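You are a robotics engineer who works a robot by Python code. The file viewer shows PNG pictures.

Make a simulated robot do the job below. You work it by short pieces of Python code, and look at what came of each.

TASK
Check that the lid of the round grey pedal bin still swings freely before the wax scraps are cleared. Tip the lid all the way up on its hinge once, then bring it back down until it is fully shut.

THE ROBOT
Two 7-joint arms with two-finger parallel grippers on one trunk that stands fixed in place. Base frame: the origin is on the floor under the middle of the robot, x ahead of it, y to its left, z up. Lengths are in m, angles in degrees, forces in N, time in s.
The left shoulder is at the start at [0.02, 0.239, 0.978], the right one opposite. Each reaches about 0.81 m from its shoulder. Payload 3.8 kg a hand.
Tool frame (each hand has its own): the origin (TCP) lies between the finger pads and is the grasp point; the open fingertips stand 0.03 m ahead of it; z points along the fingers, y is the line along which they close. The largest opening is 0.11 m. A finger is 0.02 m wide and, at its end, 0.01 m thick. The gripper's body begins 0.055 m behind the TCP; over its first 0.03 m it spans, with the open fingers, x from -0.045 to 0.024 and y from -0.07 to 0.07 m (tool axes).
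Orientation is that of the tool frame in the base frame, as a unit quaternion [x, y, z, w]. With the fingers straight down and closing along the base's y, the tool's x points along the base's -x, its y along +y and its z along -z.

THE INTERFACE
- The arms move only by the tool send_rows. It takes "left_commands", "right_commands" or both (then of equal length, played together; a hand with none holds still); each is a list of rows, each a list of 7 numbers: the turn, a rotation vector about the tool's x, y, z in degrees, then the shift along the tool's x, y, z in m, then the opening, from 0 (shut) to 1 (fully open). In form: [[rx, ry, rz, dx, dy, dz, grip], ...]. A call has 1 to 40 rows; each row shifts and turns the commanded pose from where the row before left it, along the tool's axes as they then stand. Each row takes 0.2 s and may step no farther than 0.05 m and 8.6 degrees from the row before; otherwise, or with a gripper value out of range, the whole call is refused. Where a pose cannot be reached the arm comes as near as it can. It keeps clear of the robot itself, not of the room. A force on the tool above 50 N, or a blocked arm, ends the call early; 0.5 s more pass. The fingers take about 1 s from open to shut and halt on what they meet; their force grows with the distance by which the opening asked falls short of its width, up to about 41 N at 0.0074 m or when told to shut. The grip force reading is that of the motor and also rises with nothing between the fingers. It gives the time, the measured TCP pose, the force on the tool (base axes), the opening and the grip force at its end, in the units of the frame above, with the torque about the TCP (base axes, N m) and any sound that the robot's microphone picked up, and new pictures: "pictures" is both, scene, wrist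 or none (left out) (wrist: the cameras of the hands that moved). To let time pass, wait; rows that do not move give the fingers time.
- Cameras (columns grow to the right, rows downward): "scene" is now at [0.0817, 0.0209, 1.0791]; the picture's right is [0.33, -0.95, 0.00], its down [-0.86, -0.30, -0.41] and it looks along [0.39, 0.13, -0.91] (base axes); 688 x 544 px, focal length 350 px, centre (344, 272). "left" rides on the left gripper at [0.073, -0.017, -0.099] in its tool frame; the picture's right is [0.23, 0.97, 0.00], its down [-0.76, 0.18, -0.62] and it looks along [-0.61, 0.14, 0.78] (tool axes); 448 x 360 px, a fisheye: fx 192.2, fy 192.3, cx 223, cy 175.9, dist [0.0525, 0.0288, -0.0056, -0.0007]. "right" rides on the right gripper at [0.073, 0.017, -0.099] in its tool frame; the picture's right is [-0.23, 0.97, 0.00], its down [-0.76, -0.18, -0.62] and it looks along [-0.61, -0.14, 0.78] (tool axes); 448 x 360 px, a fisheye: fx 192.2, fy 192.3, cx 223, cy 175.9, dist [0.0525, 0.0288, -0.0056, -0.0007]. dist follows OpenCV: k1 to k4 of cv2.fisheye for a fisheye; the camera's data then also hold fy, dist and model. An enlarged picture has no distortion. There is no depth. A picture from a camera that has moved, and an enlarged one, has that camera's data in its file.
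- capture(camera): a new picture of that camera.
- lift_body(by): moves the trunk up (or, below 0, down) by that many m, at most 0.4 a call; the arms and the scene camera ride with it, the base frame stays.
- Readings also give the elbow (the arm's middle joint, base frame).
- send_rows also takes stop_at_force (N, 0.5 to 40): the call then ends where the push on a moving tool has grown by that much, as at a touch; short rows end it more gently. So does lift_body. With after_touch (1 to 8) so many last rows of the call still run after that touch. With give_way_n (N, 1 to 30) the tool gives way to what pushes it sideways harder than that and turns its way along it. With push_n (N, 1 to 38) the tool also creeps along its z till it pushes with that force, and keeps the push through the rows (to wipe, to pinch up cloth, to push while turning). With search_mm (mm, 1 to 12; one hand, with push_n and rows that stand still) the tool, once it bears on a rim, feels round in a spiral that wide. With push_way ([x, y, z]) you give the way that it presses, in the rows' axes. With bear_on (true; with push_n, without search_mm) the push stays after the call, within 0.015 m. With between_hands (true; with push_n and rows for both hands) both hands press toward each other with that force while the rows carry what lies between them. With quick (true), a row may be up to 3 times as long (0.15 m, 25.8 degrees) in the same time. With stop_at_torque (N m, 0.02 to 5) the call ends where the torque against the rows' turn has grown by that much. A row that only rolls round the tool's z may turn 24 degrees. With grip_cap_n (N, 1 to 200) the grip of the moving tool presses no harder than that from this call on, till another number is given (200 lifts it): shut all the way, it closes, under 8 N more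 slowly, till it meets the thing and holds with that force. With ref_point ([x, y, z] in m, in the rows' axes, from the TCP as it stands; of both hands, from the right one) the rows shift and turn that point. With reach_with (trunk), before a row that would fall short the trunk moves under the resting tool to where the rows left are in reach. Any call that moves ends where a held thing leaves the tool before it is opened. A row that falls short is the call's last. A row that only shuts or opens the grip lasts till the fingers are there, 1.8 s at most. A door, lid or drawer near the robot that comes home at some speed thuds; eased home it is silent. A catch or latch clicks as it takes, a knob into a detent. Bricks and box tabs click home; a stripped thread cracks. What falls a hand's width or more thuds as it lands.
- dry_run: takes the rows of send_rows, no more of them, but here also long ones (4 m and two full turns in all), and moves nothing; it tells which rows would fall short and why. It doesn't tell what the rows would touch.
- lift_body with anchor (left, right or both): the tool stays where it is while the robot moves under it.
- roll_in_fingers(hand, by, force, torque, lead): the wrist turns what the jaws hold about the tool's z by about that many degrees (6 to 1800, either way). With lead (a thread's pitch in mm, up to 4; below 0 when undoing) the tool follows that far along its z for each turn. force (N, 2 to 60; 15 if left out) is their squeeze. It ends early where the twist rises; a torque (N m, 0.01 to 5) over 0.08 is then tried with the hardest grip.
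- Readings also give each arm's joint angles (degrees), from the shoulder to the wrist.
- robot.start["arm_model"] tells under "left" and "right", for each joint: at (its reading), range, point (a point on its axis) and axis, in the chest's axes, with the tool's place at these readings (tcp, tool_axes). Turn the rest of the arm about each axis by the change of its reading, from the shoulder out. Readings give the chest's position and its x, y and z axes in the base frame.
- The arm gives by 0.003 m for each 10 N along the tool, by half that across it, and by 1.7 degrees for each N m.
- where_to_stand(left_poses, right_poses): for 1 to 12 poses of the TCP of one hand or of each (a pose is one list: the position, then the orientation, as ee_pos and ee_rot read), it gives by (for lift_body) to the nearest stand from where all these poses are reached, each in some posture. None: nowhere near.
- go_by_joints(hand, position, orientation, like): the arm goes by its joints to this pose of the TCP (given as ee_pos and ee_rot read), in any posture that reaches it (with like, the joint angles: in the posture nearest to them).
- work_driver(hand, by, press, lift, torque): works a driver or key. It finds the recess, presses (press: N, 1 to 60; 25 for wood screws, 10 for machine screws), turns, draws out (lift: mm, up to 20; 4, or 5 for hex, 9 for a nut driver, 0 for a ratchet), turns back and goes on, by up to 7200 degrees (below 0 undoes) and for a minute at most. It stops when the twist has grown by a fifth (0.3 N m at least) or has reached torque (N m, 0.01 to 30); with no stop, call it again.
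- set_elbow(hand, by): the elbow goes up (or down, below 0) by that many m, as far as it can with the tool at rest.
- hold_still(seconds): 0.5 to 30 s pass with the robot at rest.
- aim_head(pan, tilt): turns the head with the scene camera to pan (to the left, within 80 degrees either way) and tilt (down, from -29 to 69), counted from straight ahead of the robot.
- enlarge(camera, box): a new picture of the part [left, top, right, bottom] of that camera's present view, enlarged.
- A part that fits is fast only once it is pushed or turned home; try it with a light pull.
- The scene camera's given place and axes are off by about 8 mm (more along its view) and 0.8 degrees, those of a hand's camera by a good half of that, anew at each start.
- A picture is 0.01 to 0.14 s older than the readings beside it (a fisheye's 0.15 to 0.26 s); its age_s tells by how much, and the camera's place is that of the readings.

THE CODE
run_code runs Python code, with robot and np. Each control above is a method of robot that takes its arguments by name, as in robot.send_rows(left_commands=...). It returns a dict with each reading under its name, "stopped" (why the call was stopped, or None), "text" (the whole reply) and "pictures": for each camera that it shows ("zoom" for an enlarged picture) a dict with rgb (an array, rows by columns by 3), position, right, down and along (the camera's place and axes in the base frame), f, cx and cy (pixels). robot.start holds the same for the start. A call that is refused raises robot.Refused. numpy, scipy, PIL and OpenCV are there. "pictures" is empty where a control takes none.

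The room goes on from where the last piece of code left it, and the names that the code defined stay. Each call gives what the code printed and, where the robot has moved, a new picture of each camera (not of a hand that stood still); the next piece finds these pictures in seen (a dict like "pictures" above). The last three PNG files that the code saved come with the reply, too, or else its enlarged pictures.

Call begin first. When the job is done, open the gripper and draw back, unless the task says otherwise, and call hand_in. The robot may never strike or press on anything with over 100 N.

Request:
begin()

```text
The code runs in /workdir/runs/start0.
time: 0.0
left_ee_pos: [0.3442, 0.2429, 0.4886]
left_ee_rot: [0.001, 1.0, -0.001, 0.001]
left_contact_force: [-0.2, -0.7, -0.1]
left_wrist_torque: [0.01, -0.01, 0.01]
left_width: 0.1099
left_gripper_force: 0.2
left_joint angles: [7.0, 29.2, -29.4, 100.7, 28.8, -91.9, 30.7]
left_elbow: [0.0807, 0.3808, 0.6949]
right_ee_pos: [0.4148, -0.0765, 0.5058]
right_ee_rot: [0.0, 1.0, 0.0, 0.0]
right_contact_force: [0.2, -0.1, 0.3]
right_wrist_torque: [0.0, 0.0, -0.01]
right_width: 0.1099
right_gripper_force: 0.2
right_joint angles: [38.6, 16.6, -65.4, 80.4, -138.6, 86.0, -125.5]
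right_elbow: [0.2298, -0.3069, 0.7396]
trunk travel left (down, up): [-0.075, 0.495]
chest position: [0.0007, 0.0002, 0.9794]
chest axes: [[1.0, 0.0, 0.0], [0.0, 1.0, 0.0], [0.0, 0.0, 1.0]]
head pan, tilt: [19.0, 65.6]
at 0 s; pictures: scene, right, left
```

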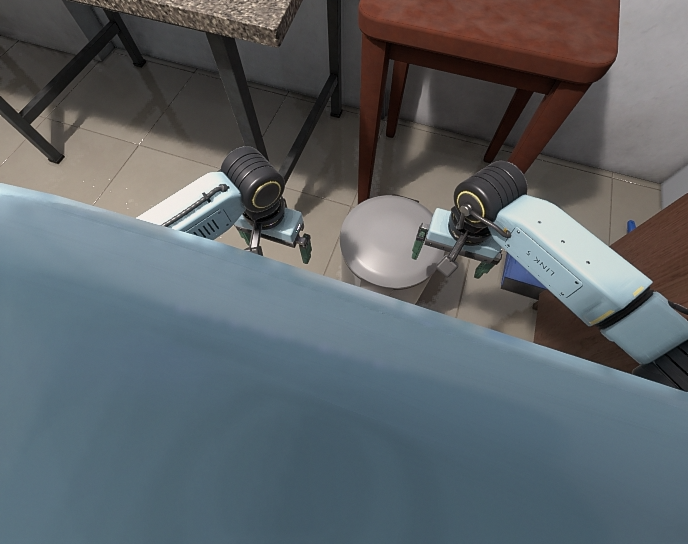

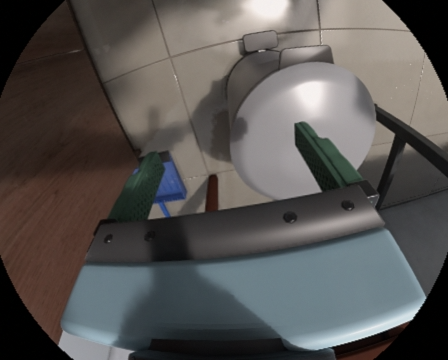

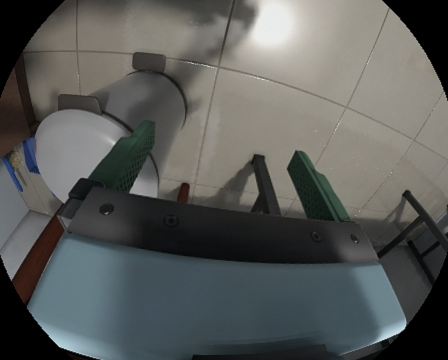

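```python
import json
print({k:(v if k not in ('pictures','text') else None) for k,v in robot.start.items()})
for k,p in robot.start['pictures'].items():
    print(k,{a:b for a,b in p.items() if a!='rgb'})
from PIL import Image
r=robot.enlarge(camera='scene',box=[320,170,480,320])
Image.fromarray(r['pictures']['zoom']['rgb']).save('z1.png')
r=robot.enlarge(camera='right',box=[200,10,400,210])
Image.fromarray(r['pictures']['zoom']['rgb']).save('z2.png')
r=robot.enlarge(camera='left',box=[20,40,220,240])
Image.fromarray(r['pictures']['zoom']['rgb']).save('z3.png')
```

```text
{'stopped': None, 'text': None, 'time': 0.0, 'left_ee_pos': [0.3442, 0.2429, 0.4886], 'left_ee_rot': [0.001, 1.0, -0.001, 0.001], 'left_contact_force': [-0.2, -0.7, -0.1], 'left_wrist_torque': [0.01, -0.01, 0.01], 'left_width': 0.1099, 'left_gripper_force': 0.2, 'left_joint angles': [7.0, 29.2, -29.4, 100.7, 28.8, -91.9, 30.7], 'left_elbow': [0.0807, 0.3808, 0.6949], 'right_ee_pos': [0.4148, -0.0765, 0.5058], 'right_ee_rot': [0.0, 1.0, 0.0, 0.0], 'right_contact_force': [0.2, -0.1, 0.3], 'right_wrist_torque': [0.0, 0.0, -0.01], 'right_width': 0.1099, 'right_gripper_force': 0.2, 'right_joint angles': [38.6, 16.6, -65.4, 80.4, -138.6, 86.0, -125.5], 'right_elbow': [0.2298, -0.3069, 0.7396], 'trunk travel left (down, up)': [-0.075, 0.495], 'chest position': [0.0007, 0.0002, 0.9794], 'chest axes': [[1.0, 0.0, 0.0], [0.0, 1.0, 0.0], [0.0, 0.0, 1.0]], 'head pan, tilt': [19.0, 65.6], 'pictures': None, 'arm_model': {'left': {'at': [7.01, 29.21, -29.35, 100.72, 28.82, -91.86, 30.73], 'range': [[-66.0, 170.0], [-23.0, 147.0], [-147.0, 147.0], [2.0, 144.0], [-164.0, 164.0], [-115.0, 115.0], [-172.0, 172.0]], 'point': [[0.02, 0.1698, 0.0], [0.02, 0.2388, 0.0], [0.0303, 0.286, -0.0838], [0.0808, 0.3835, -0.2832],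 [0.1706, 0.3466, -0.306], [0.3444, 0.2432, -0.2994], [0.3444, 0.2432, -0.3544]], 'axis': [[0.0, -1.0, 0.0], [0.9925, 0.0, 0.1221], [-0.1066, -0.488, 0.8663], [-0.4346, -0.7608, -0.482], [-0.8589, 0.5112, -0.0324], [-0.5114, -0.8593, -0.0003], [-0.0001, -0.0003, 1.0]], 'slides': [False, False, False, False, False, False, False], 'tcp': [0.3445, 0.2433, -0.4894], 'tool_axes': [[-1.0, 0.0004, -0.0001], [0.0004, 1.0, 0.0003], [0.0001, 0.0003, -1.0]]}, 'right': {'at': [38.58, 16.64, -65.4, 80.43, -138.56, 86.04, -125.54], 'range': [[-66.0, 170.0], [-23.0, 147.0], [-147.0, 147.0], [2.0, 144.0], [-164.0, 164.0], [-115.0, 115.0], [-172.0, 172.0]], 'point': [[0.02, -0.1698, 0.0], [0.02, -0.2388, 0.0], [0.0778, -0.2665, -0.0724], [0.2271, -0.3054, -0.2398], [0.2974, -0.2407, -0.2685], [0.4148, -0.0765, -0.2825], [0.4148, -0.0765, -0.3375]], 'axis': [[0.0, -1.0, 0.0], [-0.7817, 0.0, -0.6236], [0.5975, -0.2864, -0.749], [0.6364, -0.3988, 0.6603], [0.5803, 0.8115, -0.0693], [-0.8134, 0.5817, 0.0], [-0.0001, -0.0002, -1.0]], 'slides': [False, False, False, False, False, False, False], 'tcp': [0.4148, -0.0766, -0.4725], 'tool_axes': [[-1.0, 0.0006, 0.0001], [0.0006, 1.0, -0.0002], [-0.0001, -0.0002, -1.0]]}}}
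scene {'position': array([0.0817, 0.0209, 1.0791]), 'right': array([ 0.325 , -0.9457,  0.    ]), 'down': array([-0.8616, -0.296 , -0.4124]), 'along': array([ 0.39 ,  0.134, -0.911]), 'f': 349.9, 'cx': 344.0, 'cy': 272.0, 'age_s': 0.034}
right {'position': array([ 0.342 , -0.0576,  0.6043]), 'right': array([2.274e-01, 9.738e-01, 4.000e-04]), 'down': array([ 0.7613, -0.1781,  0.6235]), 'along': array([ 0.6072, -0.1415, -0.7819]), 'f': 192.2, 'cx': 223.0, 'cy': 175.9, 'fy': 192.3, 'dist': array([ 0.0525,  0.0288, -0.0056, -0.0007]), 'model': 'fisheye', 'age_s': 0.237}
left {'position': array([0.2702, 0.2251, 0.5869]), 'right': array([-0.2257,  0.9741,  0.0011]), 'down': array([0.7615, 0.1758, 0.6238]), 'along': array([ 0.6075,  0.1417, -0.7816]), 'f': 192.2, 'cx': 223.0, 'cy': 175.9, 'fy': 192.3, 'dist': array([ 0.0525,  0.0288, -0.0056, -0.0007]), 'model': 'fisheye', 'age_s': 0.226}
at 0 s; pictures: z1.png, z2.png, z3.png
```

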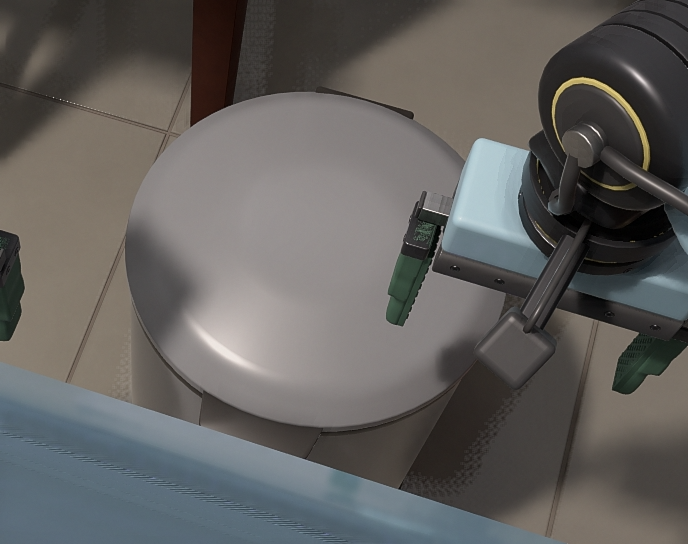

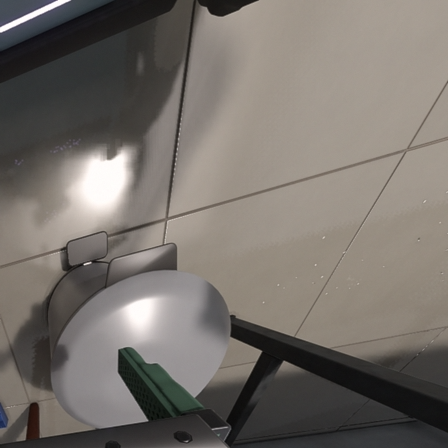

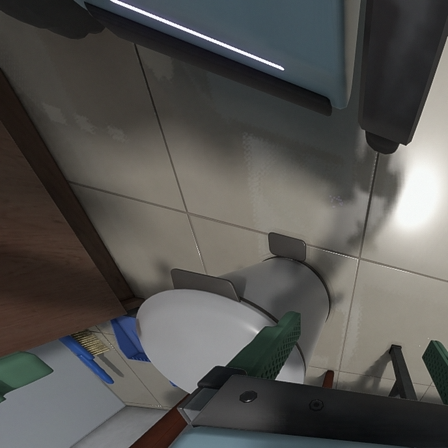

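```python
import cv2
from scipy.spatial.transform import Rotation as R
def ray(p,u,v):
    if p.get('model')=='fisheye':
        K=np.array([[p['f'],0,p['cx']],[0,p['fy'],p['cy']],[0,0,1.]])
        x,y=cv2.fisheye.undistortPoints(np.array([[[u,v]]],float),K,np.array(p['dist'],float))[0,0]
    else:
        x,y=(u-p['cx'])/p['f'],(v-p['cy'])/p.get('fy',p['f'])
    d=x*np.array(p['right'])+y*np.array(p['down'])+np.array(p['along'])
    return np.array(p['position']),d/np.linalg.norm(d)
def proj(p,X):
    X=np.atleast_2d(X)-np.array(p['position'])
    c=np.stack([X@p['right'],X@p['down'],X@p['along']],1)
    if p.get('model')=='fisheye':
        r=np.hypot(c[:,0],c[:,1]); th=np.arctan2(r,c[:,2]); k=p['dist']
        td=th*(1+k[0]*th**2+k[1]*th**4+k[2]*th**6+k[3]*th**8)
        return np.stack([p['cx']+p['f']*td*c[:,0]/r,p['cy']+p['fy']*td*c[:,1]/r],1)
    return np.stack([p['cx']+p['f']*c[:,0]/c[:,2],p['cy']+p.get('fy',p['f'])*c[:,1]/c[:,2]],1)
def tri(*rays):
    A=np.zeros((3,3));b=np.zeros(3)
    for o,d in rays:
        M=np.eye(3)-np.outer(d,d);A+=M;b+=M@o
    X=np.linalg.solve(A,b)
    return X,[float(np.linalg.norm(np.cross(X-o,d))) for o,d in rays]
def onz(p,u,v,z):
    o,d=ray(p,u,v);return o+d*(z-o[2])/d[2]
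np.set_printoptions(precision=4,suppress=True)
S=robot.start['pictures']
print(tri(ray(S['right'],*(281,50)),ray(S['left'],*(59,95))))
print(tri(ray(S['right'],*(331,45)),ray(S['left'],*(99,97))))
print(tri(ray(S['right'],*(243,35)),ray(S['left'],*(133,53))))
print(tri(ray(S['right'],*(276,31)),ray(S['left'],*(165,55))))
for k in ['left','right']:
    Image.fromarray(S[k]['rgb']).resize((1344,1080),Image.LANCZOS).save(k+'.png')
```

```text
(array([0.3617, 0.0087, 0.3551]), [0.0014613264936522924, 0.0014613264936523009])
(array([0.3611, 0.0762, 0.3524]), [0.002521639376274747, 0.0025216393762748264])
(array([ 0.3329, -0.0033,  0.0562]), [0.0004831630121204269, 0.00048316301212030795])
(array([0.3329, 0.0841, 0.0478]), [0.004288993501656798, 0.004288993501656685])
at 0 s; pictures: left.png, right.png
```

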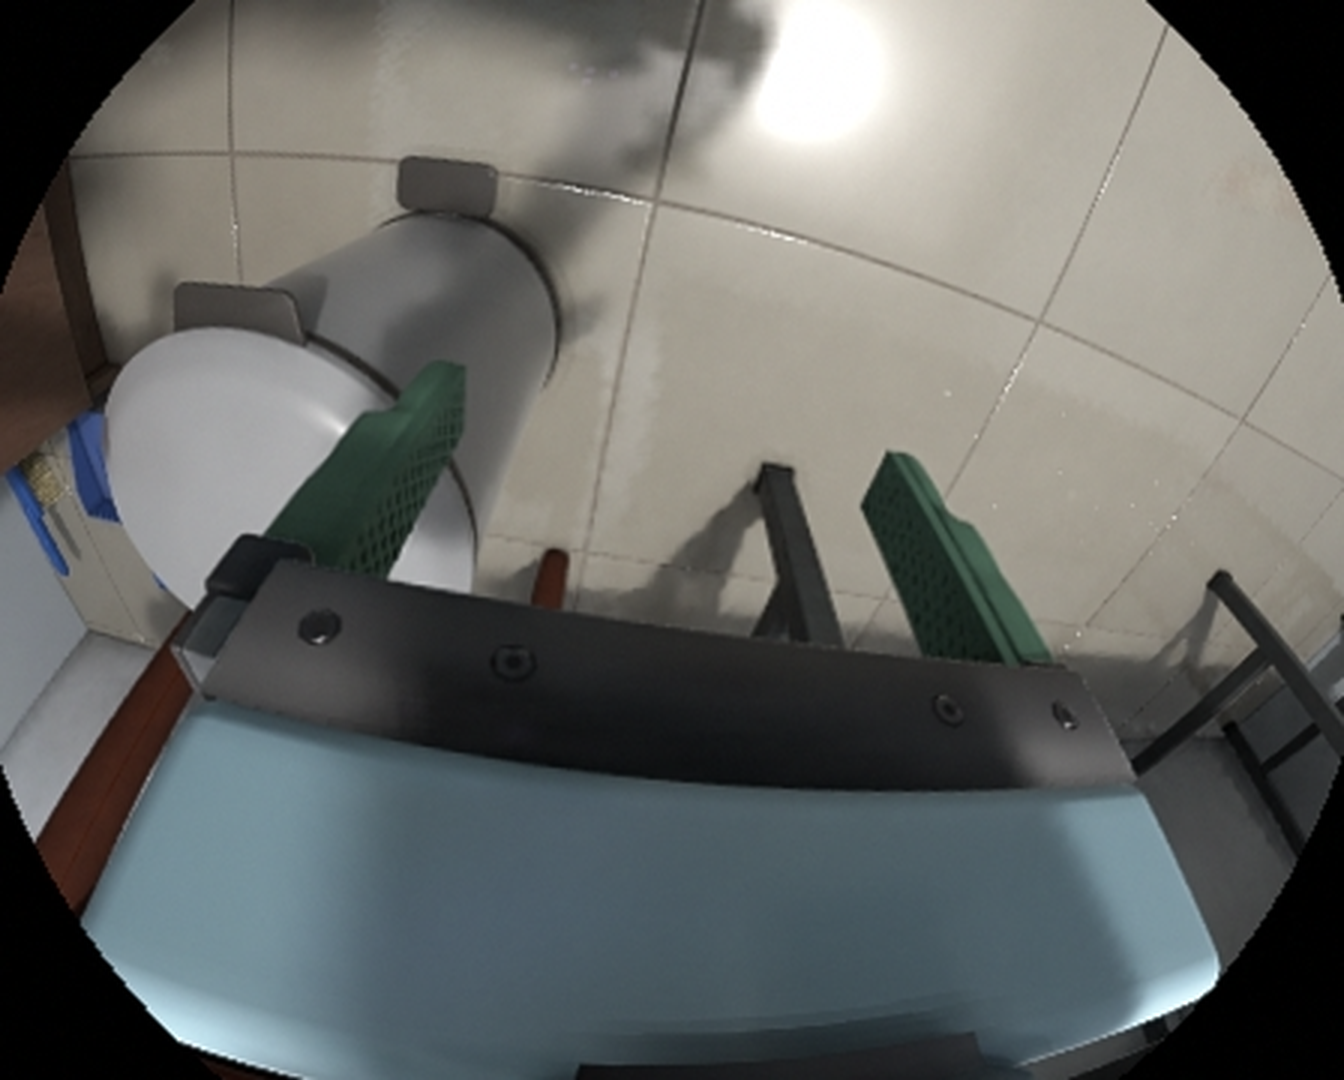

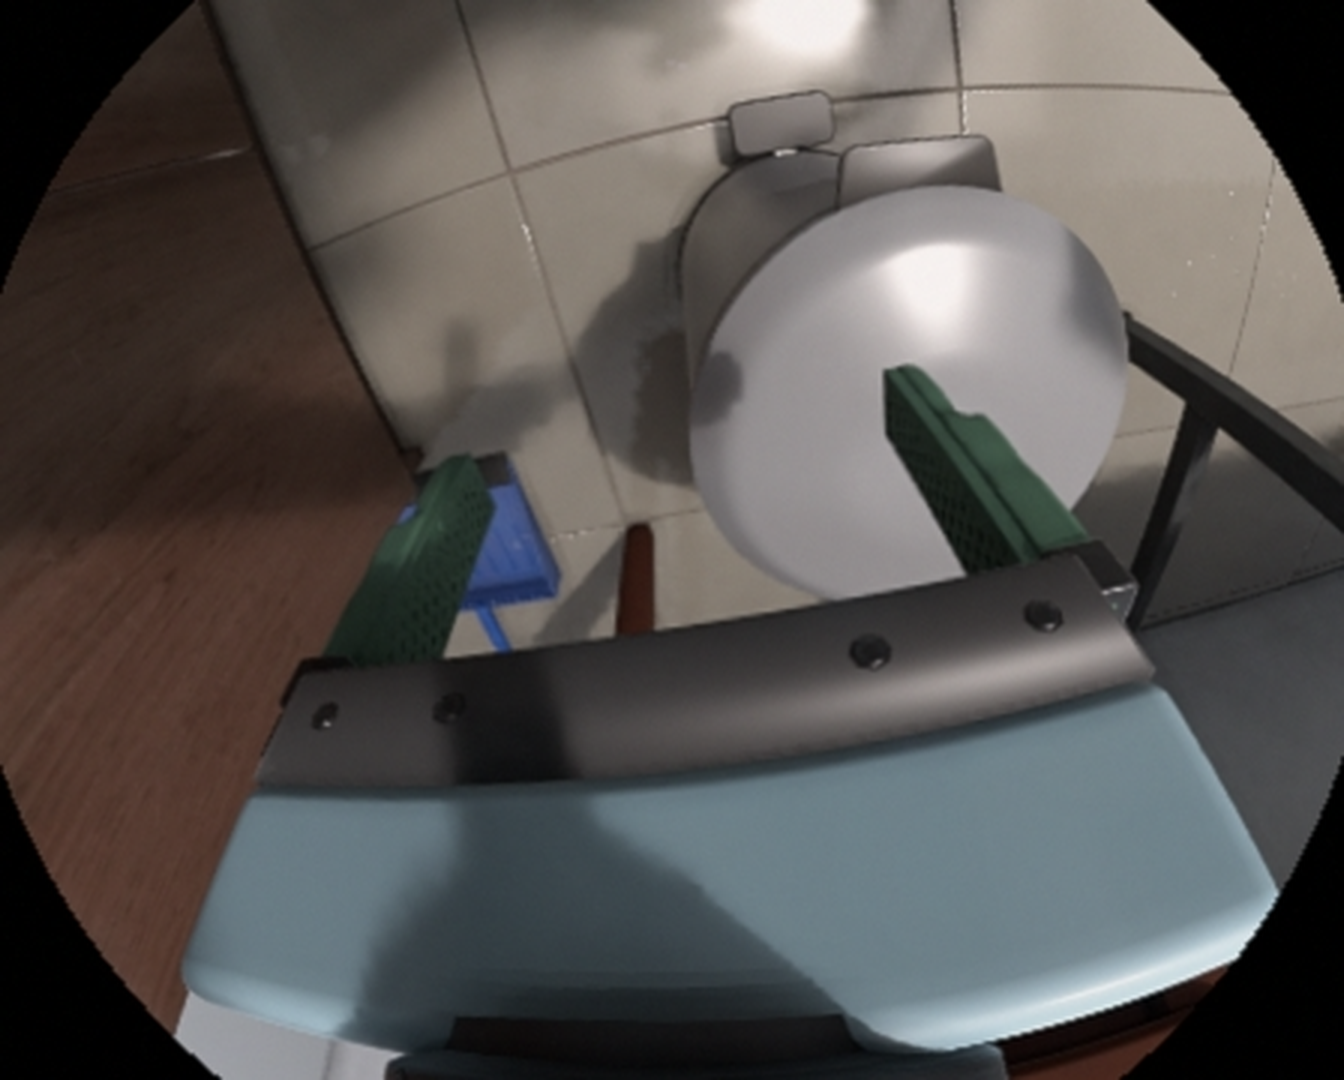

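```python
r=robot.aim_head(pan=0,tilt=50); P1=r['pictures']['scene']; Image.fromarray(P1['rgb']).save('a.png')
r=robot.aim_head(pan=-40,tilt=45); P2=r['pictures']['scene']; Image.fromarray(P2['rgb']).save('b.png')
r=robot.aim_head(pan=0,tilt=62); P3=r['pictures']['scene']
for p in (P1,P2,P3): print({a:b for a,b in p.items() if a!='rgb'})
```

```text
{'position': array([0.1048, 0.0002, 1.0995]), 'right': array([ 0.0021, -1.    ,  0.    ]), 'down': array([-0.7655, -0.0016, -0.6435]), 'along': array([ 0.6435,  0.0014, -0.7655]), 'f': 349.9, 'cx': 344.0, 'cy': 272.0, 'age_s': 0.056}
{'position': array([ 0.089 , -0.0569,  1.1069]), 'right': array([-0.6414, -0.7672,  0.    ]), 'down': array([-0.5431,  0.454 , -0.7063]), 'along': array([ 0.5419, -0.453 , -0.7079]), 'f': 349.9, 'cx': 344.0, 'cy': 272.0, 'age_s': 0.028}
{'position': array([ 0.0902, -0.    ,  1.0833]), 'right': array([-0.0009, -1.    ,  0.    ]), 'down': array([-0.8832,  0.0008, -0.4689]), 'along': array([ 0.4689, -0.0004, -0.8832]), 'f': 349.9, 'cx': 344.0, 'cy': 272.0, 'age_s': 0.033}
at 4 s; pictures: scene, a.png, b.png
```

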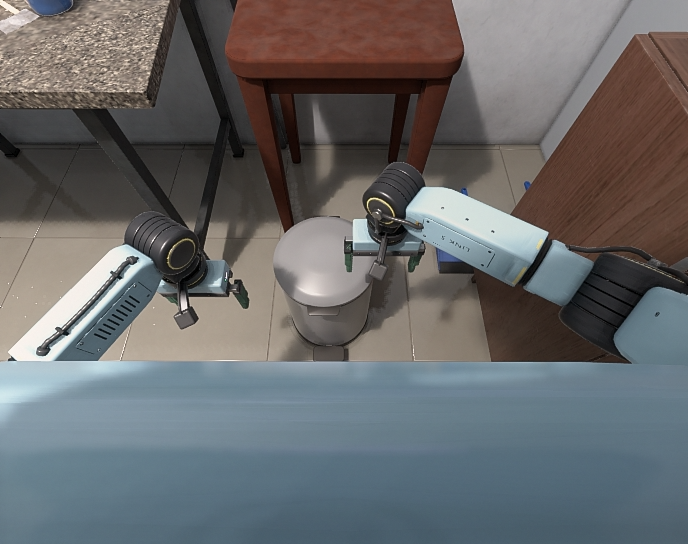

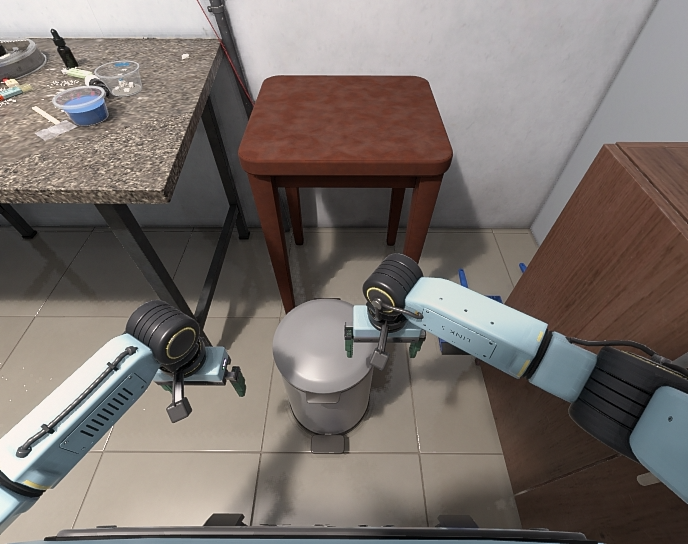

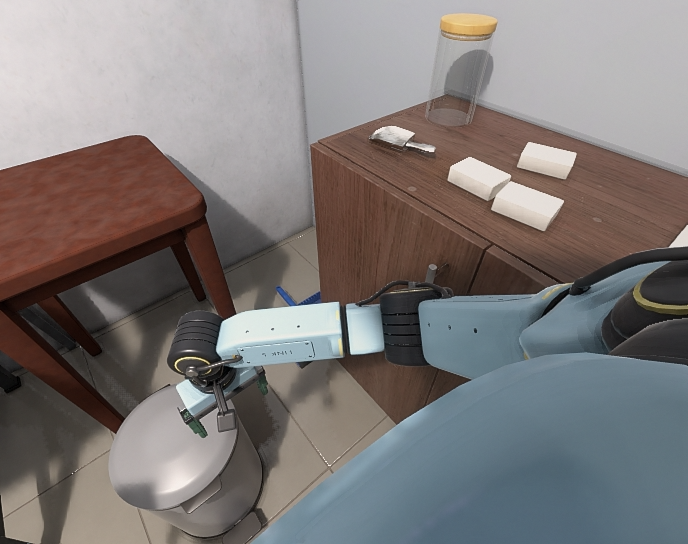

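```python
print('stool feet',onz(S['left'],184,184,0),onz(S['right'],213,175,0))
print('stool back feet',onz(P1,298,244,0),onz(P1,391,244,0))
print('cab',onz(P1,503,455,0),onz(P1,476,360,0),onz(P1,515,520,0))
print('cab top corner',tri(ray(P1,604,144),ray(P2,311,145),ray(P3,637,35)))
for z in (0.55,0.6,0.65,0.7,0.75):
    print(z,'stool',onz(P1,242,160,z),onz(P1,450,160,z),onz(P1,268,76,z),onz(P1,425,76,z), 'table',onz(P1,168,192,z))
r=robot.aim_head(pan=0,tilt=52)
r=robot.enlarge(camera='scene',box=[250,270,410,450]);Z1=r['pictures']['zoom'];Image.fromarray(Z1['rgb']).save('z1.png')
print({a:b for a,b in Z1.items() if a!='rgb'},Z1['rgb'].shape)
```

```text
stool feet [0.8035 0.1856 0.    ] [ 0.7977 -0.2049  0.    ]
stool back feet [1.1896 0.205  0.    ] [ 1.1905 -0.2043  0.    ]
cab [ 0.3483 -0.4526  0.    ] [ 0.6404 -0.4459  0.    ] [ 0.1966 -0.4394  0.    ]
cab top corner (array([ 0.6727, -0.4559,  0.7752]), [0.0015995849372330395, 0.0017787847675692576, 0.0016352528152436259])
0.55 stool [0.9768 0.2884 0.55  ] [ 0.978  -0.2954  0.55  ] [1.5589 0.298  0.55  ] [ 1.5602 -0.3107  0.55  ] table [0.8312 0.4487 0.55  ]
0.6 stool [0.8975 0.2621 0.6   ] [ 0.8986 -0.2685  0.6   ] [1.4266 0.2709 0.6   ] [ 1.4278 -0.2825  0.6   ] table [0.7651 0.4079 0.6   ]
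0.65 stool [0.8181 0.2359 0.65  ] [ 0.8191 -0.2416  0.65  ] [1.2943 0.2438 0.65  ] [ 1.2954 -0.2542  0.65  ] table [0.699  0.3671 0.65  ]
0.7 stool [0.7388 0.2097 0.7   ] [ 0.7397 -0.2147  0.7   ] [1.162  0.2167 0.7   ] [ 1.1629 -0.2259  0.7   ] table [0.6329 0.3263 0.7   ]
0.75 stool [0.6594 0.1835 0.75  ] [ 0.6602 -0.1878  0.75  ] [1.0297 0.1896 0.75  ] [ 1.0305 -0.1976  0.75  ] table [0.5668 0.2855 0.75  ]
{'position': array([ 0.1024, -0.0001,  1.0964]), 'right': array([-0.0008, -1.    ,  0.    ]), 'down': array([-0.789 ,  0.0007, -0.6144]), 'along': array([ 0.6144, -0.0005, -0.789 ]), 'f': 1057.5, 'cx': 386.3, 'cy': 6.0, 'age_s': 0.054} (544, 688, 3)
at 5 s; pictures: scene, z1.png
```

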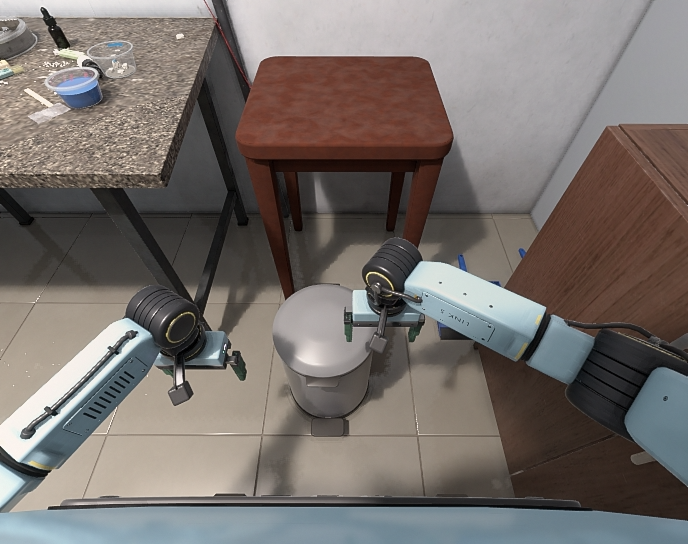

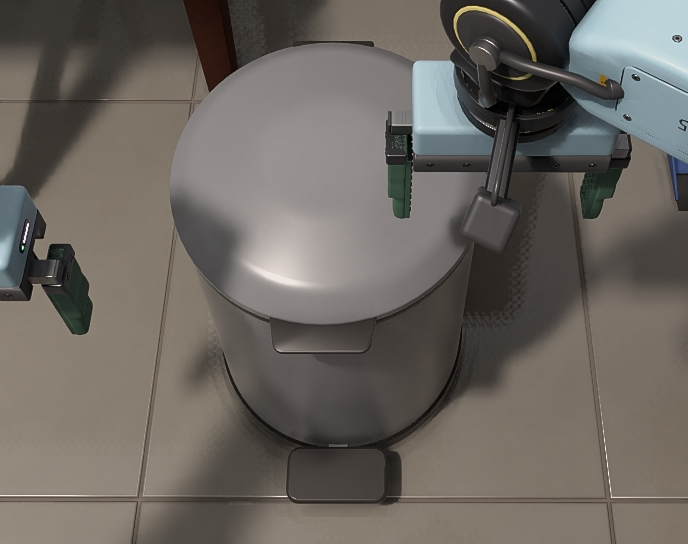

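```python
for z in (0.345,0.353,0.36):
    print(z)
    print(' tab',onz(Z1,273,352,z),onz(Z1,370,352,z),onz(Z1,270,318,z),onz(Z1,377,318,z))
    pts=np.array([onz(Z1,u,v,z) for u,v in [(170,190),(185,245),(215,285),(270,317),(322,324),(377,317),(430,290),(465,250),(190,118),(240,66),(330,42)]])
    A=np.c_[2*pts[:,:2],np.ones(len(pts))];b=(pts[:,:2]**2).sum(1);s=np.linalg.lstsq(A,b,rcond=None)[0]
    rr=np.sqrt(s[2]+s[0]**2+s[1]**2);print(' circle',s[:2],rr,np.linalg.norm(pts[:,:2]-s[:2],axis=1)-rr)
    print(' hinge',onz(Z1,294,41,z),onz(Z1,374,41,z))
print(tri(ray(Z1,273,352),ray(S['right'],330.5,45),ray(S['left'],98,96)))
print(tri(ray(Z1,370,352),ray(S['right'],281.5,49),ray(S['left'],59,95)))
print('base',[onz(Z1,u,v,0) for u,v in [(223,355),(250,410),(338,447),(430,410),(465,335)]])
print('pedal',onz(Z1,290,500,0.045),onz(Z1,386,500,0.045))
```

```text
0.345
 tab [0.3728 0.081  0.345 ] [0.3728 0.0114 0.345 ] [0.398  0.0848 0.345 ] [0.3979 0.0065 0.345 ]
 circle [0.5208 0.0453] 0.1275218265774651 [-0.0004 -0.001  -0.      0.0008 -0.0002  0.0006  0.0006 -0.001  -0.0003
  0.0017 -0.0008]
 hinge [0.6486 0.0805 0.345 ] [0.6486 0.0103 0.345 ]
0.353
 tab [0.37   0.0801 0.353 ] [0.3699 0.0113 0.353 ] [0.3949 0.0839 0.353 ] [0.3948 0.0064 0.353 ]
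 circle [0.5164 0.0448] 0.12616412813107183 [-0.0004 -0.001  -0.      0.0008 -0.0002  0.0006  0.0005 -0.001  -0.0003
  0.0017 -0.0007]
 hinge [0.6428 0.0796 0.353 ] [0.6428 0.0101 0.353 ]
0.36
 tab [0.3674 0.0794 0.36  ] [0.3674 0.0112 0.36  ] [0.3921 0.0831 0.36  ] [0.392  0.0064 0.36  ]
 circle [0.5125 0.0444] 0.12497614199047738 [-0.0004 -0.001  -0.      0.0008 -0.0002  0.0006  0.0005 -0.001  -0.0003
  0.0017 -0.0007]
 hinge [0.6377 0.0789 0.36  ] [0.6377 0.01   0.36  ]
(array([0.3627, 0.0767, 0.3556]), [0.0066457901196753655, 0.001929240535157689, 0.006398589430853852])
(array([0.3629, 0.0102, 0.3581]), [0.0049615923568746235, 0.0015592812551958888, 0.0036418788853901252])
base [array([0.4939, 0.1703, 0.    ]), array([0.4377, 0.1377, 0.    ]), array([0.4018, 0.0476, 0.    ]), array([ 0.4376, -0.0446,  0.    ]), array([ 0.515 , -0.0837,  0.    ])]
pedal [0.3427 0.0887 0.045 ] [0.3426 0.     0.045 ]
at 5 s; pictures: none, as the robot has not moved
```

```python
state={}
def upd(r):
    for k,v in r.items():
        if k not in('pictures','text'): state[k]=v
    return r
upd(robot.start)
def pose(h): return np.array(state[h+'_ee_pos']),R.from_quat(state[h+'_ee_rot'])
def Rb(beta,yaw=0):
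    b=np.radians(beta)
    z=np.array([np.sin(b),0,-np.cos(b)]);y=np.array([0,1.,0]);x=np.cross(y,z)
    return R.from_euler('z',yaw,degrees=True)*R.from_matrix(np.c_[x,y,z])
def rows_path(p0,R0,wps,grip,step=0.03,ang=6):
    rows=[]
    for wp in wps:
        p1,R1=np.array(wp[0],float),wp[1]; g=wp[2] if len(wp)>2 else grip
        rv=(R0.inv()*R1).as_rotvec()
        n=max(1,int(np.ceil(max(np.linalg.norm(p1-p0)/step,np.degrees(np.linalg.norm(rv))/ang))))
        pc,Rc=p0,R0
        for i in range(1,n+1):
            pn=p0+(p1-p0)*i/n;Rn=R0*R.from_rotvec(rv*i/n)
            rows.append([*map(float,np.degrees((Rc.inv()*Rn).as_rotvec())),*map(float,Rc.inv().apply(pn-pc)),float(g)])
            pc,Rc=pn,Rn
        p0,R0=p1,R1
    return rows
def show(h):
    p,Rr=pose(h)
    print(h,'pos',p,'z',Rr.apply([0,0,1]),'y',Rr.apply([0,1,0]),'F',state[h+'_contact_force'],'T',state[h+'_wrist_torque'],'w',state[h+'_width'],'gf',state[h+'_gripper_force'],'J',state[h+'_joint angles'],'elb',state[h+'_elbow'],'stopped',state['stopped'])
def mv(h,wps,grip,step=0.03,ang=6,dry=False,**kw):
    rows=rows_path(*pose(h),wps,grip,step,ang)
    if dry:
        print(robot.dry_run(**{h+'_commands':rows})['text']);return
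    r=upd(robot.send_rows(**{h+'_commands':rows},**kw));show(h)
    for l in r['text'].split('\n'):
        if 'sound' in l.lower() or 'short' in l.lower(): print(l)
    return r
H=np.array([0.64,0.044,0.352]);rho=0.265
def P(th): t=np.radians(th);return H+rho*np.array([-np.cos(t),0,np.sin(t)])
for beta in (30,40,50):
    poses=[[*map(float,P(t)-0.02*Rb(beta).apply([0,0,1])),*map(float,Rb(beta).as_quat())] for t in (0,30,60,90,105)]
    print(beta,robot.where_to_stand(left_poses=poses)['text'])
b=42
wps=[((0.30,0.044,0.45),Rb(b))]+[(P(t)-0.02*Rb(b).apply([0,0,1]),Rb(b)) for t in range(0,111,10)]
rows=rows_path(*pose('left'),wps,1,0.05,8);print(len(rows))
print(robot.dry_run(left_commands=rows)['text'])
```

```text
30 by: None
40 by: None
50 by: None
20
left hand would fall short: row 20 (row 20: the arm is stretched; short by 0.021 m and 0.0 degrees; no clear posture reaches the last pose from here; with reach_with the robot looks for a place from which the rows are in reach)
at 5 s; pictures: scene
```

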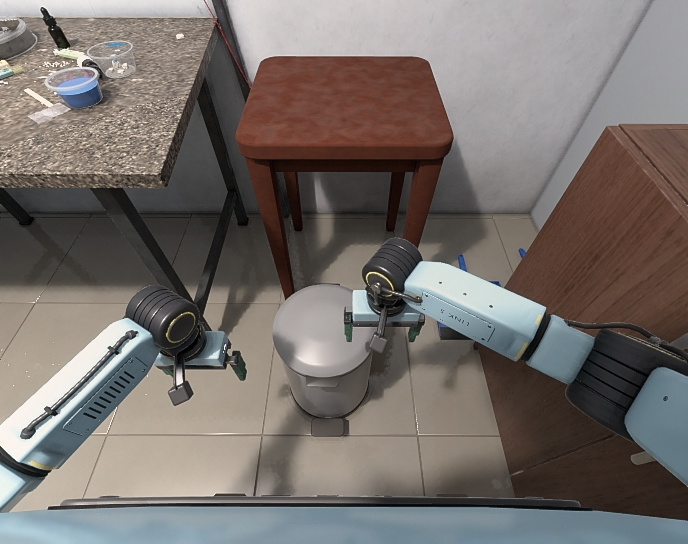

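```python
mv('right',[((0.45,-0.14,0.50),Rb(20,35)),((0.47,-0.17,0.47),Rb(40,65))],1,dry=True)
r=mv('right',[((0.45,-0.14,0.50),Rb(20,35))],1)
```

```text
every row is in reach
right pos [ 0.4307 -0.1024  0.504 ] z [ 0.1504  0.0742 -0.9858] y [-0.2862  0.9577  0.0284] F [-0.1, -0.8, 0.0] T [0.0, -0.02, 0.02] w 0.1099 gf 0.2 J [38.7, 24.4, -68.5, 86.1, -140.0, 74.8, -140.1] elb [0.2188, -0.3477, 0.7489] stopped stopped in row 5 (right hand): the arm was blocked (forearm on something outside); the commanded pose is now the measured one
at 7 s; pictures: scene, right
```

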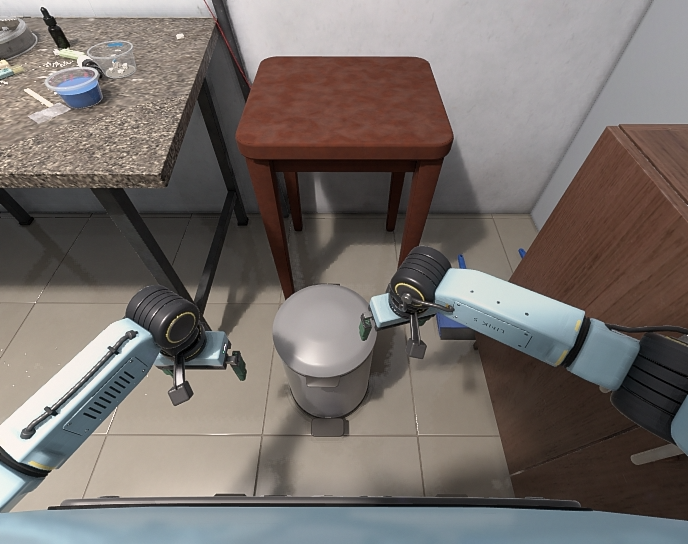

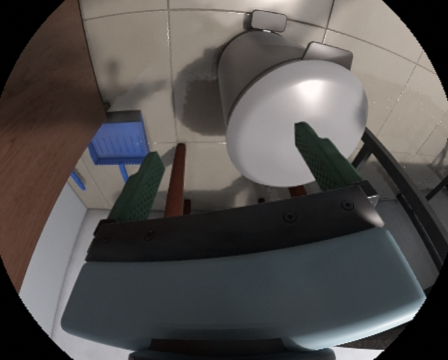

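```python
print(r['text'])
r=upd(robot.aim_head(pan=-40,tilt=45)); P4=r['pictures']['scene']
z=robot.enlarge(camera='scene',box=[340,200,600,420]);Image.fromarray(z['pictures']['zoom']['rgb']).save('z1.png')
show('right')
```

```text
time: 6.6
left_ee_pos: [0.3441, 0.243, 0.4885]
left_ee_rot: [0.001, 1.0, -0.001, 0.001]
left_contact_force: [-0.4, 0.4, 0.4]
left_wrist_torque: [0.02, 0.03, -0.03]
left_width: 0.1099
left_gripper_force: 0.0
left_joint angles: [7.0, 29.2, -29.4, 100.7, 28.8, -91.9, 30.7]
left_elbow: [0.083, 0.3825, 0.6922]
right_ee_pos: [0.4307, -0.1024, 0.504]
right_ee_rot: [-0.143, 0.986, 0.026, 0.08]
right_contact_force: [-0.1, -0.8, 0.0]
right_wrist_torque: [0.0, -0.02, 0.02]
right_width: 0.1099
right_gripper_force: 0.2
right_joint angles: [38.7, 24.4, -68.5, 86.1, -140.0, 74.8, -140.1]
right_elbow: [0.2188, -0.3477, 0.7489]
right joints allow a turn about the tool's z of: [330.0, -50.0]
the right forearm leant on something, up to 43 N
trunk travel left (down, up): [-0.075, 0.495]
chest position: [0.0007, 0.0006, 0.9794]
chest axes: [[1.0, 0.0, 0.0], [0.0, 1.0, -0.0005], [0.0, 0.0005, 1.0]]
head pan, tilt: [0.0, 52.1]
stops so far: 1
stopped in row 5 (right hand): the arm was blocked (forearm on something outside); the commanded pose is now the measured one
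right pos [ 0.4307 -0.1024  0.504 ] z [ 0.1504  0.0742 -0.9858] y [-0.2862  0.9577  0.0284] F [-0.3, 0.1, 0.0] T [-0.04, -0.03, -0.01] w 0.1099 gf 0.0 J [38.7, 24.4, -68.5, 86.1, -140.0, 74.8, -140.1] elb [0.2188, -0.3477, 0.7489] stopped None
at 8 s; pictures: scene, z1.png
```

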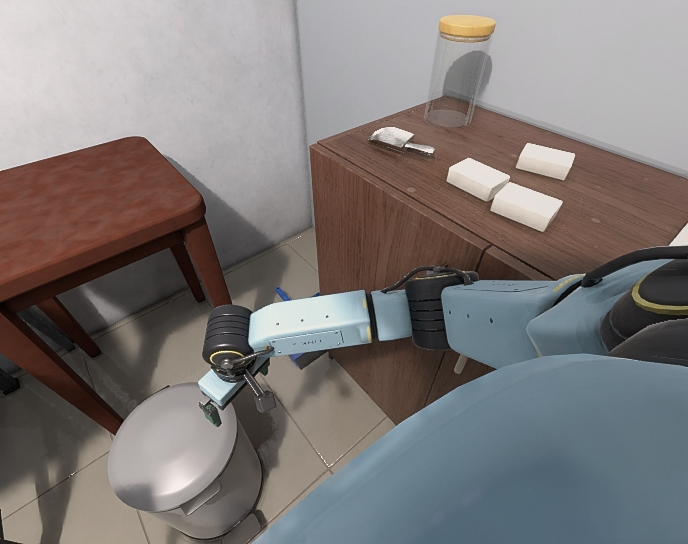

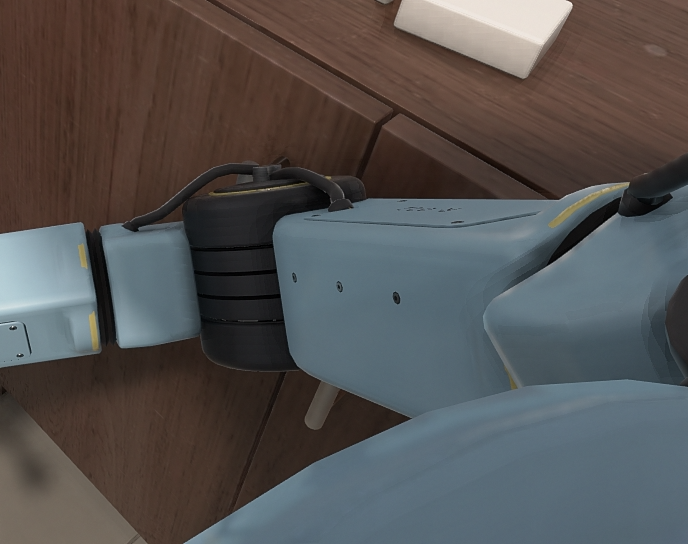

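```python
r=mv('right',[((0.423,-0.088,0.505),Rb(5,8))],1,step=0.005,ang=3)
print([l for l in r['text'].split('\n') if 'lean' in l])
```

```text
right pos [ 0.4229 -0.0885  0.5059] z [ 0.0873  0.0119 -0.9961] y [-0.1338  0.991   0.0001] F [-0.4, -0.1, 0.6] T [-0.02, 0.0, -0.01] w 0.1099 gf 0.0 J [39.2, 20.3, -68.1, 83.7, -140.3, 81.3, -131.1] elb [0.2286, -0.3271, 0.7434] stopped None
['the right forearm leant on something, up to 7 N']
at 9 s; pictures: scene, right
```

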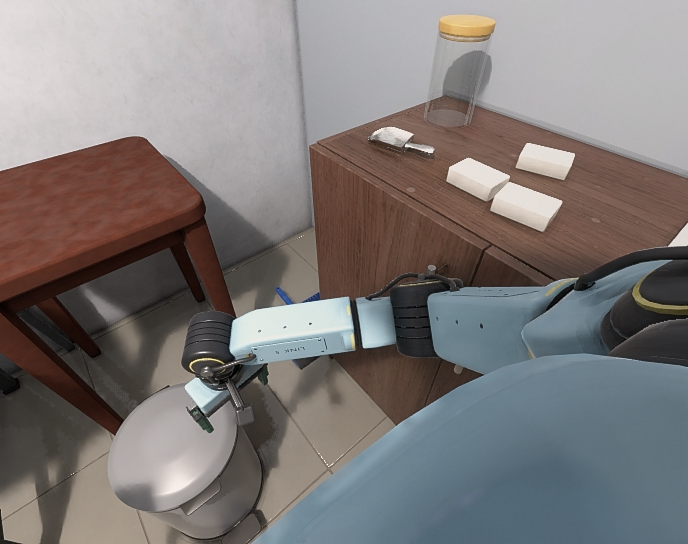

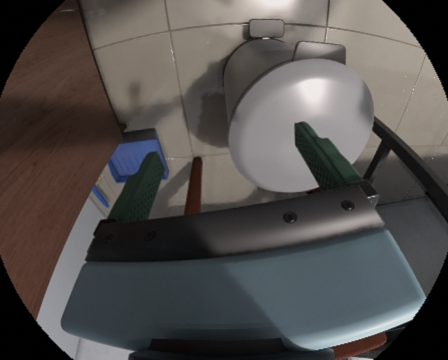

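```python
def lean(r): print([l for l in r['text'].split('\n') if 'lean' in l])
r=mv('right',[((0.415,-0.0765,0.506),Rb(0,0))],1,step=0.005,ang=3);lean(r)
for i in range(3):
    r=upd(robot.set_elbow(hand='right',by=-0.025));show('right');lean(r)
    if state['right_elbow'][1]<-0.315 or r['stopped']: break
print(r['text'])
```

```text
right pos [ 0.4153 -0.0759  0.5039] z [-0.002 -0.002 -1.   ] y [-0.004  1.    -0.002] F [-0.4, 0.0, -0.4] T [-0.02, 0.0, 0.01] w 0.1099 gf 0.1 J [39.3, 16.9, -66.6, 80.2, -137.8, 85.4, -125.2] elb [0.2308, -0.3046, 0.7405] stopped None
[]
right pos [ 0.4142 -0.078   0.505 ] z [-0.004 -0.002 -1.   ] y [-0.004  1.    -0.002] F [-0.6, 0.4, 0.1] T [0.0, -0.01, 0.0] w 0.1099 gf 0.0 J [31.5, 12.7, -53.6, 80.3, -147.9, 91.1, -132.8] elb [0.2019, -0.2863, 0.7125] stopped None
[]
right pos [ 0.4145 -0.0779  0.5054] z [-0.002  0.    -1.   ] y [0. 1. 0.] F [-0.3, 1.1, -0.5] T [-0.01, 0.01, 0.02] w 0.1099 gf 0.1 J [23.8, 5.2, -38.6, 80.1, -161.3, 96.0, -143.3] elb [0.1714, -0.2505, 0.6911] stopped None
[]
right pos [ 0.4147 -0.0778  0.5053] z [ 0.    -0.002 -1.   ] y [ 0.     1.    -0.002] F [0.5, -0.1, 0.4] T [0.02, -0.03, 0.01] w 0.1099 gf 0.2 J [23.8, 5.2, -38.8, 80.1, -161.4, 96.0, -143.2] elb [0.1719, -0.248, 0.6969] stopped None
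[]
time: 12.7
left_ee_pos: [0.3441, 0.2429, 0.4886]
left_ee_rot: [0.001, 1.0, -0.001, 0.001]
left_contact_force: [0.0, 0.9, 0.3]
left_wrist_torque: [0.0, 0.01, 0.01]
left_width: 0.1099
left_gripper_force: 0.0
left_joint angles: [7.0, 29.2, -29.4, 100.7, 28.8, -91.8, 30.7]
left_elbow: [0.0804, 0.3856, 0.696]
right_ee_pos: [0.4147, -0.0778, 0.5053]
right_ee_rot: [0.0, 1.0, -0.001, 0.0]
right_contact_force: [0.5, -0.1, 0.4]
right_wrist_torque: [0.02, -0.03, 0.01]
right_width: 0.1099
right_gripper_force: 0.2
right_joint angles: [23.8, 5.2, -38.8, 80.1, -161.4, 96.0, -143.2]
right_elbow: [0.1719, -0.248, 0.6969]
right hand out of reach, approached as far as the arm can: row 1
trunk travel left (down, up): [-0.075, 0.495]
chest position: [0.0007, 0.0002, 0.9796]
chest axes: [[1.0, 0.0, 0.0], [0.0, 1.0, 0.0], [0.0, 0.0, 1.0]]
head pan, tilt: [-40.0, 44.9]
stops so far: 1
at 13 s; pictures: scene, right
```

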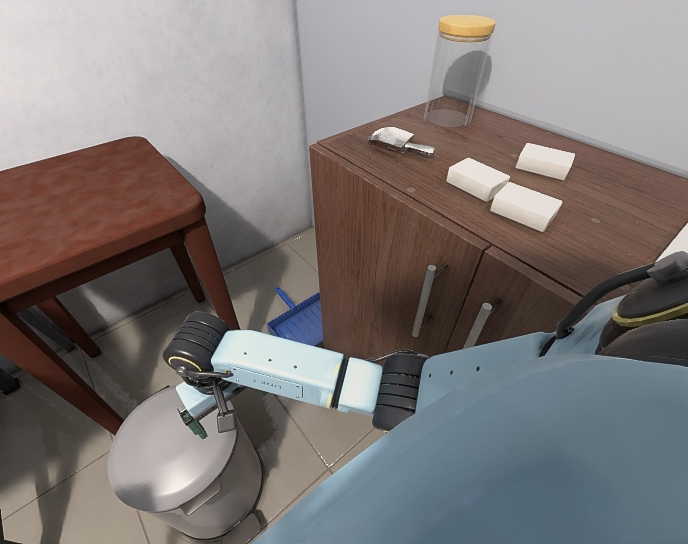

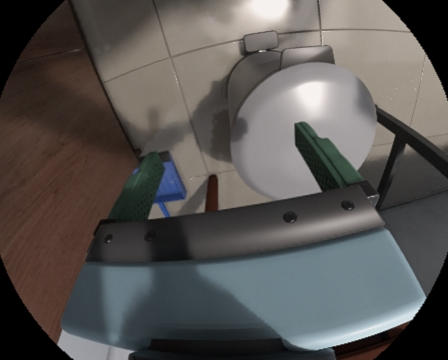

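```python
from scipy.optimize import least_squares
AM=robot.start['arm_model']
def fk(h,q,chest=None):
    m=AM[h];chest=np.array(state['chest position']) if chest is None else chest
    Rr=R.identity();t=np.zeros(3);pts=[]
    for i in range(7):
        pt=np.array(m['point'][i]);ax=np.array(m['axis'][i]);ax=ax/np.linalg.norm(ax)
        pts.append(Rr.apply(pt)+t+chest)
        Ri=R.from_rotvec(ax*np.radians(q[i]-m['at'][i]))
        t=Rr.apply(pt-Ri.apply(pt))+t;Rr=Rr*Ri
    return Rr.apply(m['tcp'])+t+chest,Rr*R.from_matrix(np.array(m['tool_axes']).T),np.array(pts)
print(fk('right',state['right_joint angles']))
def ik(h,p,Rt,q0,ey=None):
    rg=np.array(AM[h]['range'])
    def f(q):
        a,b,pts=fk(h,q)
        e=[*(a-p)*100,*(b.inv()*Rt).as_rotvec()*20]
        e.append(0 if ey is None else (pts[3][1]-ey)*5)
        return np.r_[e,(q-np.array(q0))*1e-4]
    s=least_squares(f,np.clip(q0,rg[:,0]+3.1,rg[:,1]-3.1),bounds=(rg[:,0]+3,rg[:,1]-3))
    a,b,pts=fk(h,s.x);return s.x.round(1),np.linalg.norm(a-p).round(4),pts[3],pts[5]
q0=state['right_joint angles']
for p,Rt in [((0.44,-0.19,0.52),Rb(0)),((0.44,-0.19,0.52),Rb(25)),((0.44,-0.17,0.50),Rb(30,30)),((0.44,-0.17,0.50),Rb(-20,-90)),((0.44,-0.22,0.52),Rb(30,0))]:
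    for ey in (-0.2,-0.27): print(p,ik('right',np.array(p),Rt,q0,ey))
```

```text
(array([ 0.416 , -0.0773,  0.5061]), Rotation.from_matrix(array([[-1.    , -0.004 , -0.0018],
                            [-0.004 ,  1.    , -0.0018],
                            [ 0.0019, -0.0018, -1.    ]])), array([[ 0.0207, -0.1696,  0.9796],
       [ 0.0207, -0.2386,  0.9796],
       [ 0.0596, -0.2474,  0.8915],
       [ 0.1721, -0.2494,  0.6936],
       [ 0.2557, -0.1981,  0.6755],
       [ 0.4164, -0.0769,  0.6961],
       [ 0.4163, -0.077 ,  0.6411]]))
(0.44, -0.19, 0.52) (array([  21. ,   11.9,  -23.9,   83.9, -161. ,   98.7, -157.9]), np.float64(0.0001), array([ 0.1601, -0.2933,  0.6925]), array([ 0.4402, -0.19  ,  0.71  ]))
(0.44, -0.19, 0.52) (array([  21. ,   11.9,  -23.9,   83.9, -161. ,   98.7, -157.9]), np.float64(0.0), array([ 0.16  , -0.2935,  0.6925]), array([ 0.44  , -0.1899,  0.71  ]))
(0.44, -0.19, 0.52) (array([  22.3,   33. ,  -51.1,   99.1, -161. ,   71.7, -129.8]), np.float64(0.0004), array([ 0.1451, -0.3948,  0.7247]), array([ 0.3609, -0.1902,  0.6926]))
(0.44, -0.19, 0.52) (array([  22.5,   33.2,  -51.5,   99.1, -161. ,   71.6, -129.4]), np.float64(0.0003), array([ 0.1458, -0.3957,  0.7256]), array([ 0.3605, -0.1901,  0.6925]))
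(0.44, -0.17, 0.5) (array([  15.5,   31.4,  -43. ,   95.3, -152.1,   56.4, -169. ]), np.float64(0.0004), array([ 0.1179, -0.3896,  0.7102]), array([ 0.3575, -0.2165,  0.6645]))
(0.44, -0.17, 0.5) (array([  15.6,   31.5,  -43.1,   95.3, -152. ,   56.3, -169. ]), np.float64(0.0003), array([ 0.1182, -0.3901,  0.7106]), array([ 0.3576, -0.2169,  0.6645]))
(0.44, -0.17, 0.5) (array([  16.6,   -1. ,    0.6,   79. , -161. ,   95.4,  -88.5]), np.float64(0.0), array([ 0.141 , -0.2334,  0.679 ]), array([ 0.4401, -0.235 ,  0.6785]))
(0.44, -0.17, 0.5) (array([  17.1,    6.4,   -9. ,   79. , -151.4,   92.2,  -81.2]), np.float64(0.0), array([ 0.1431, -0.27  ,  0.6815]), array([ 0.4401, -0.235 ,  0.6785]))
(0.44, -0.22, 0.52) (array([  29.9,   42.9,  -65.4,  101.2, -161. ,   62.4, -117.6]), np.float64(0.0006), array([ 0.1582, -0.4382,  0.765 ]), array([ 0.3468, -0.2202,  0.6853]))
(0.44, -0.22, 0.52) (array([  30.9,   43.2,  -66.9,  101.3, -161. ,   62.1, -116.5]), np.float64(0.0004), array([ 0.1608, -0.4396,  0.768 ]), array([ 0.3462, -0.2201,  0.6851]))
at 13 s; pictures: none, as the robot has not moved
```

```python
for y in (-0.10,-0.12,-0.14,-0.16,-0.18,-0.20):
    x=0.415+(abs(y)-0.078)/0.122*0.035
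    r=mv('right',[((x,y,0.515),Rb(-3,-(abs(y)-0.078)/0.122*8))],1,step=0.012,ang=3);lean(r)
    if r['stopped'] or state['right_elbow'][1]<-0.30: break
r=upd(robot.aim_head(pan=0,tilt=52))
```

```text
right pos [ 0.4216 -0.0995  0.5146] z [-0.0579  0.0047 -0.9983] y [0.0241 0.9997 0.0033] F [-0.2, -0.3, -0.3] T [0.01, 0.01, -0.01] w 0.1099 gf 0.1 J [26.9, 8.8, -39.7, 79.7, -154.6, 98.3, -141.8] elb [0.1864, -0.2715, 0.7017] stopped None
[]
right pos [ 0.4275 -0.1207  0.5156] z [-0.052  -0.0009 -0.9986] y [ 0.0439  0.999  -0.0031] F [0.1, -0.5, 0.4] T [-0.01, 0.0, -0.01] w 0.1099 gf 0.1 J [28.5, 12.6, -41.9, 80.0, -150.7, 96.7, -140.0] elb [0.191, -0.2893, 0.7079] stopped None
[]
right pos [ 0.4324 -0.1409  0.5139] z [-0.0499  0.0038 -0.9987] y [0.074  0.9973 0.0001] F [0.5, -0.8, -0.3] T [0.02, 0.04, 0.01] w 0.1099 gf 0.1 J [29.7, 16.1, -43.4, 80.1, -147.1, 94.8, -138.4] elb [0.1946, -0.3089, 0.716] stopped None
[]
at 17 s; pictures: scene, right
```

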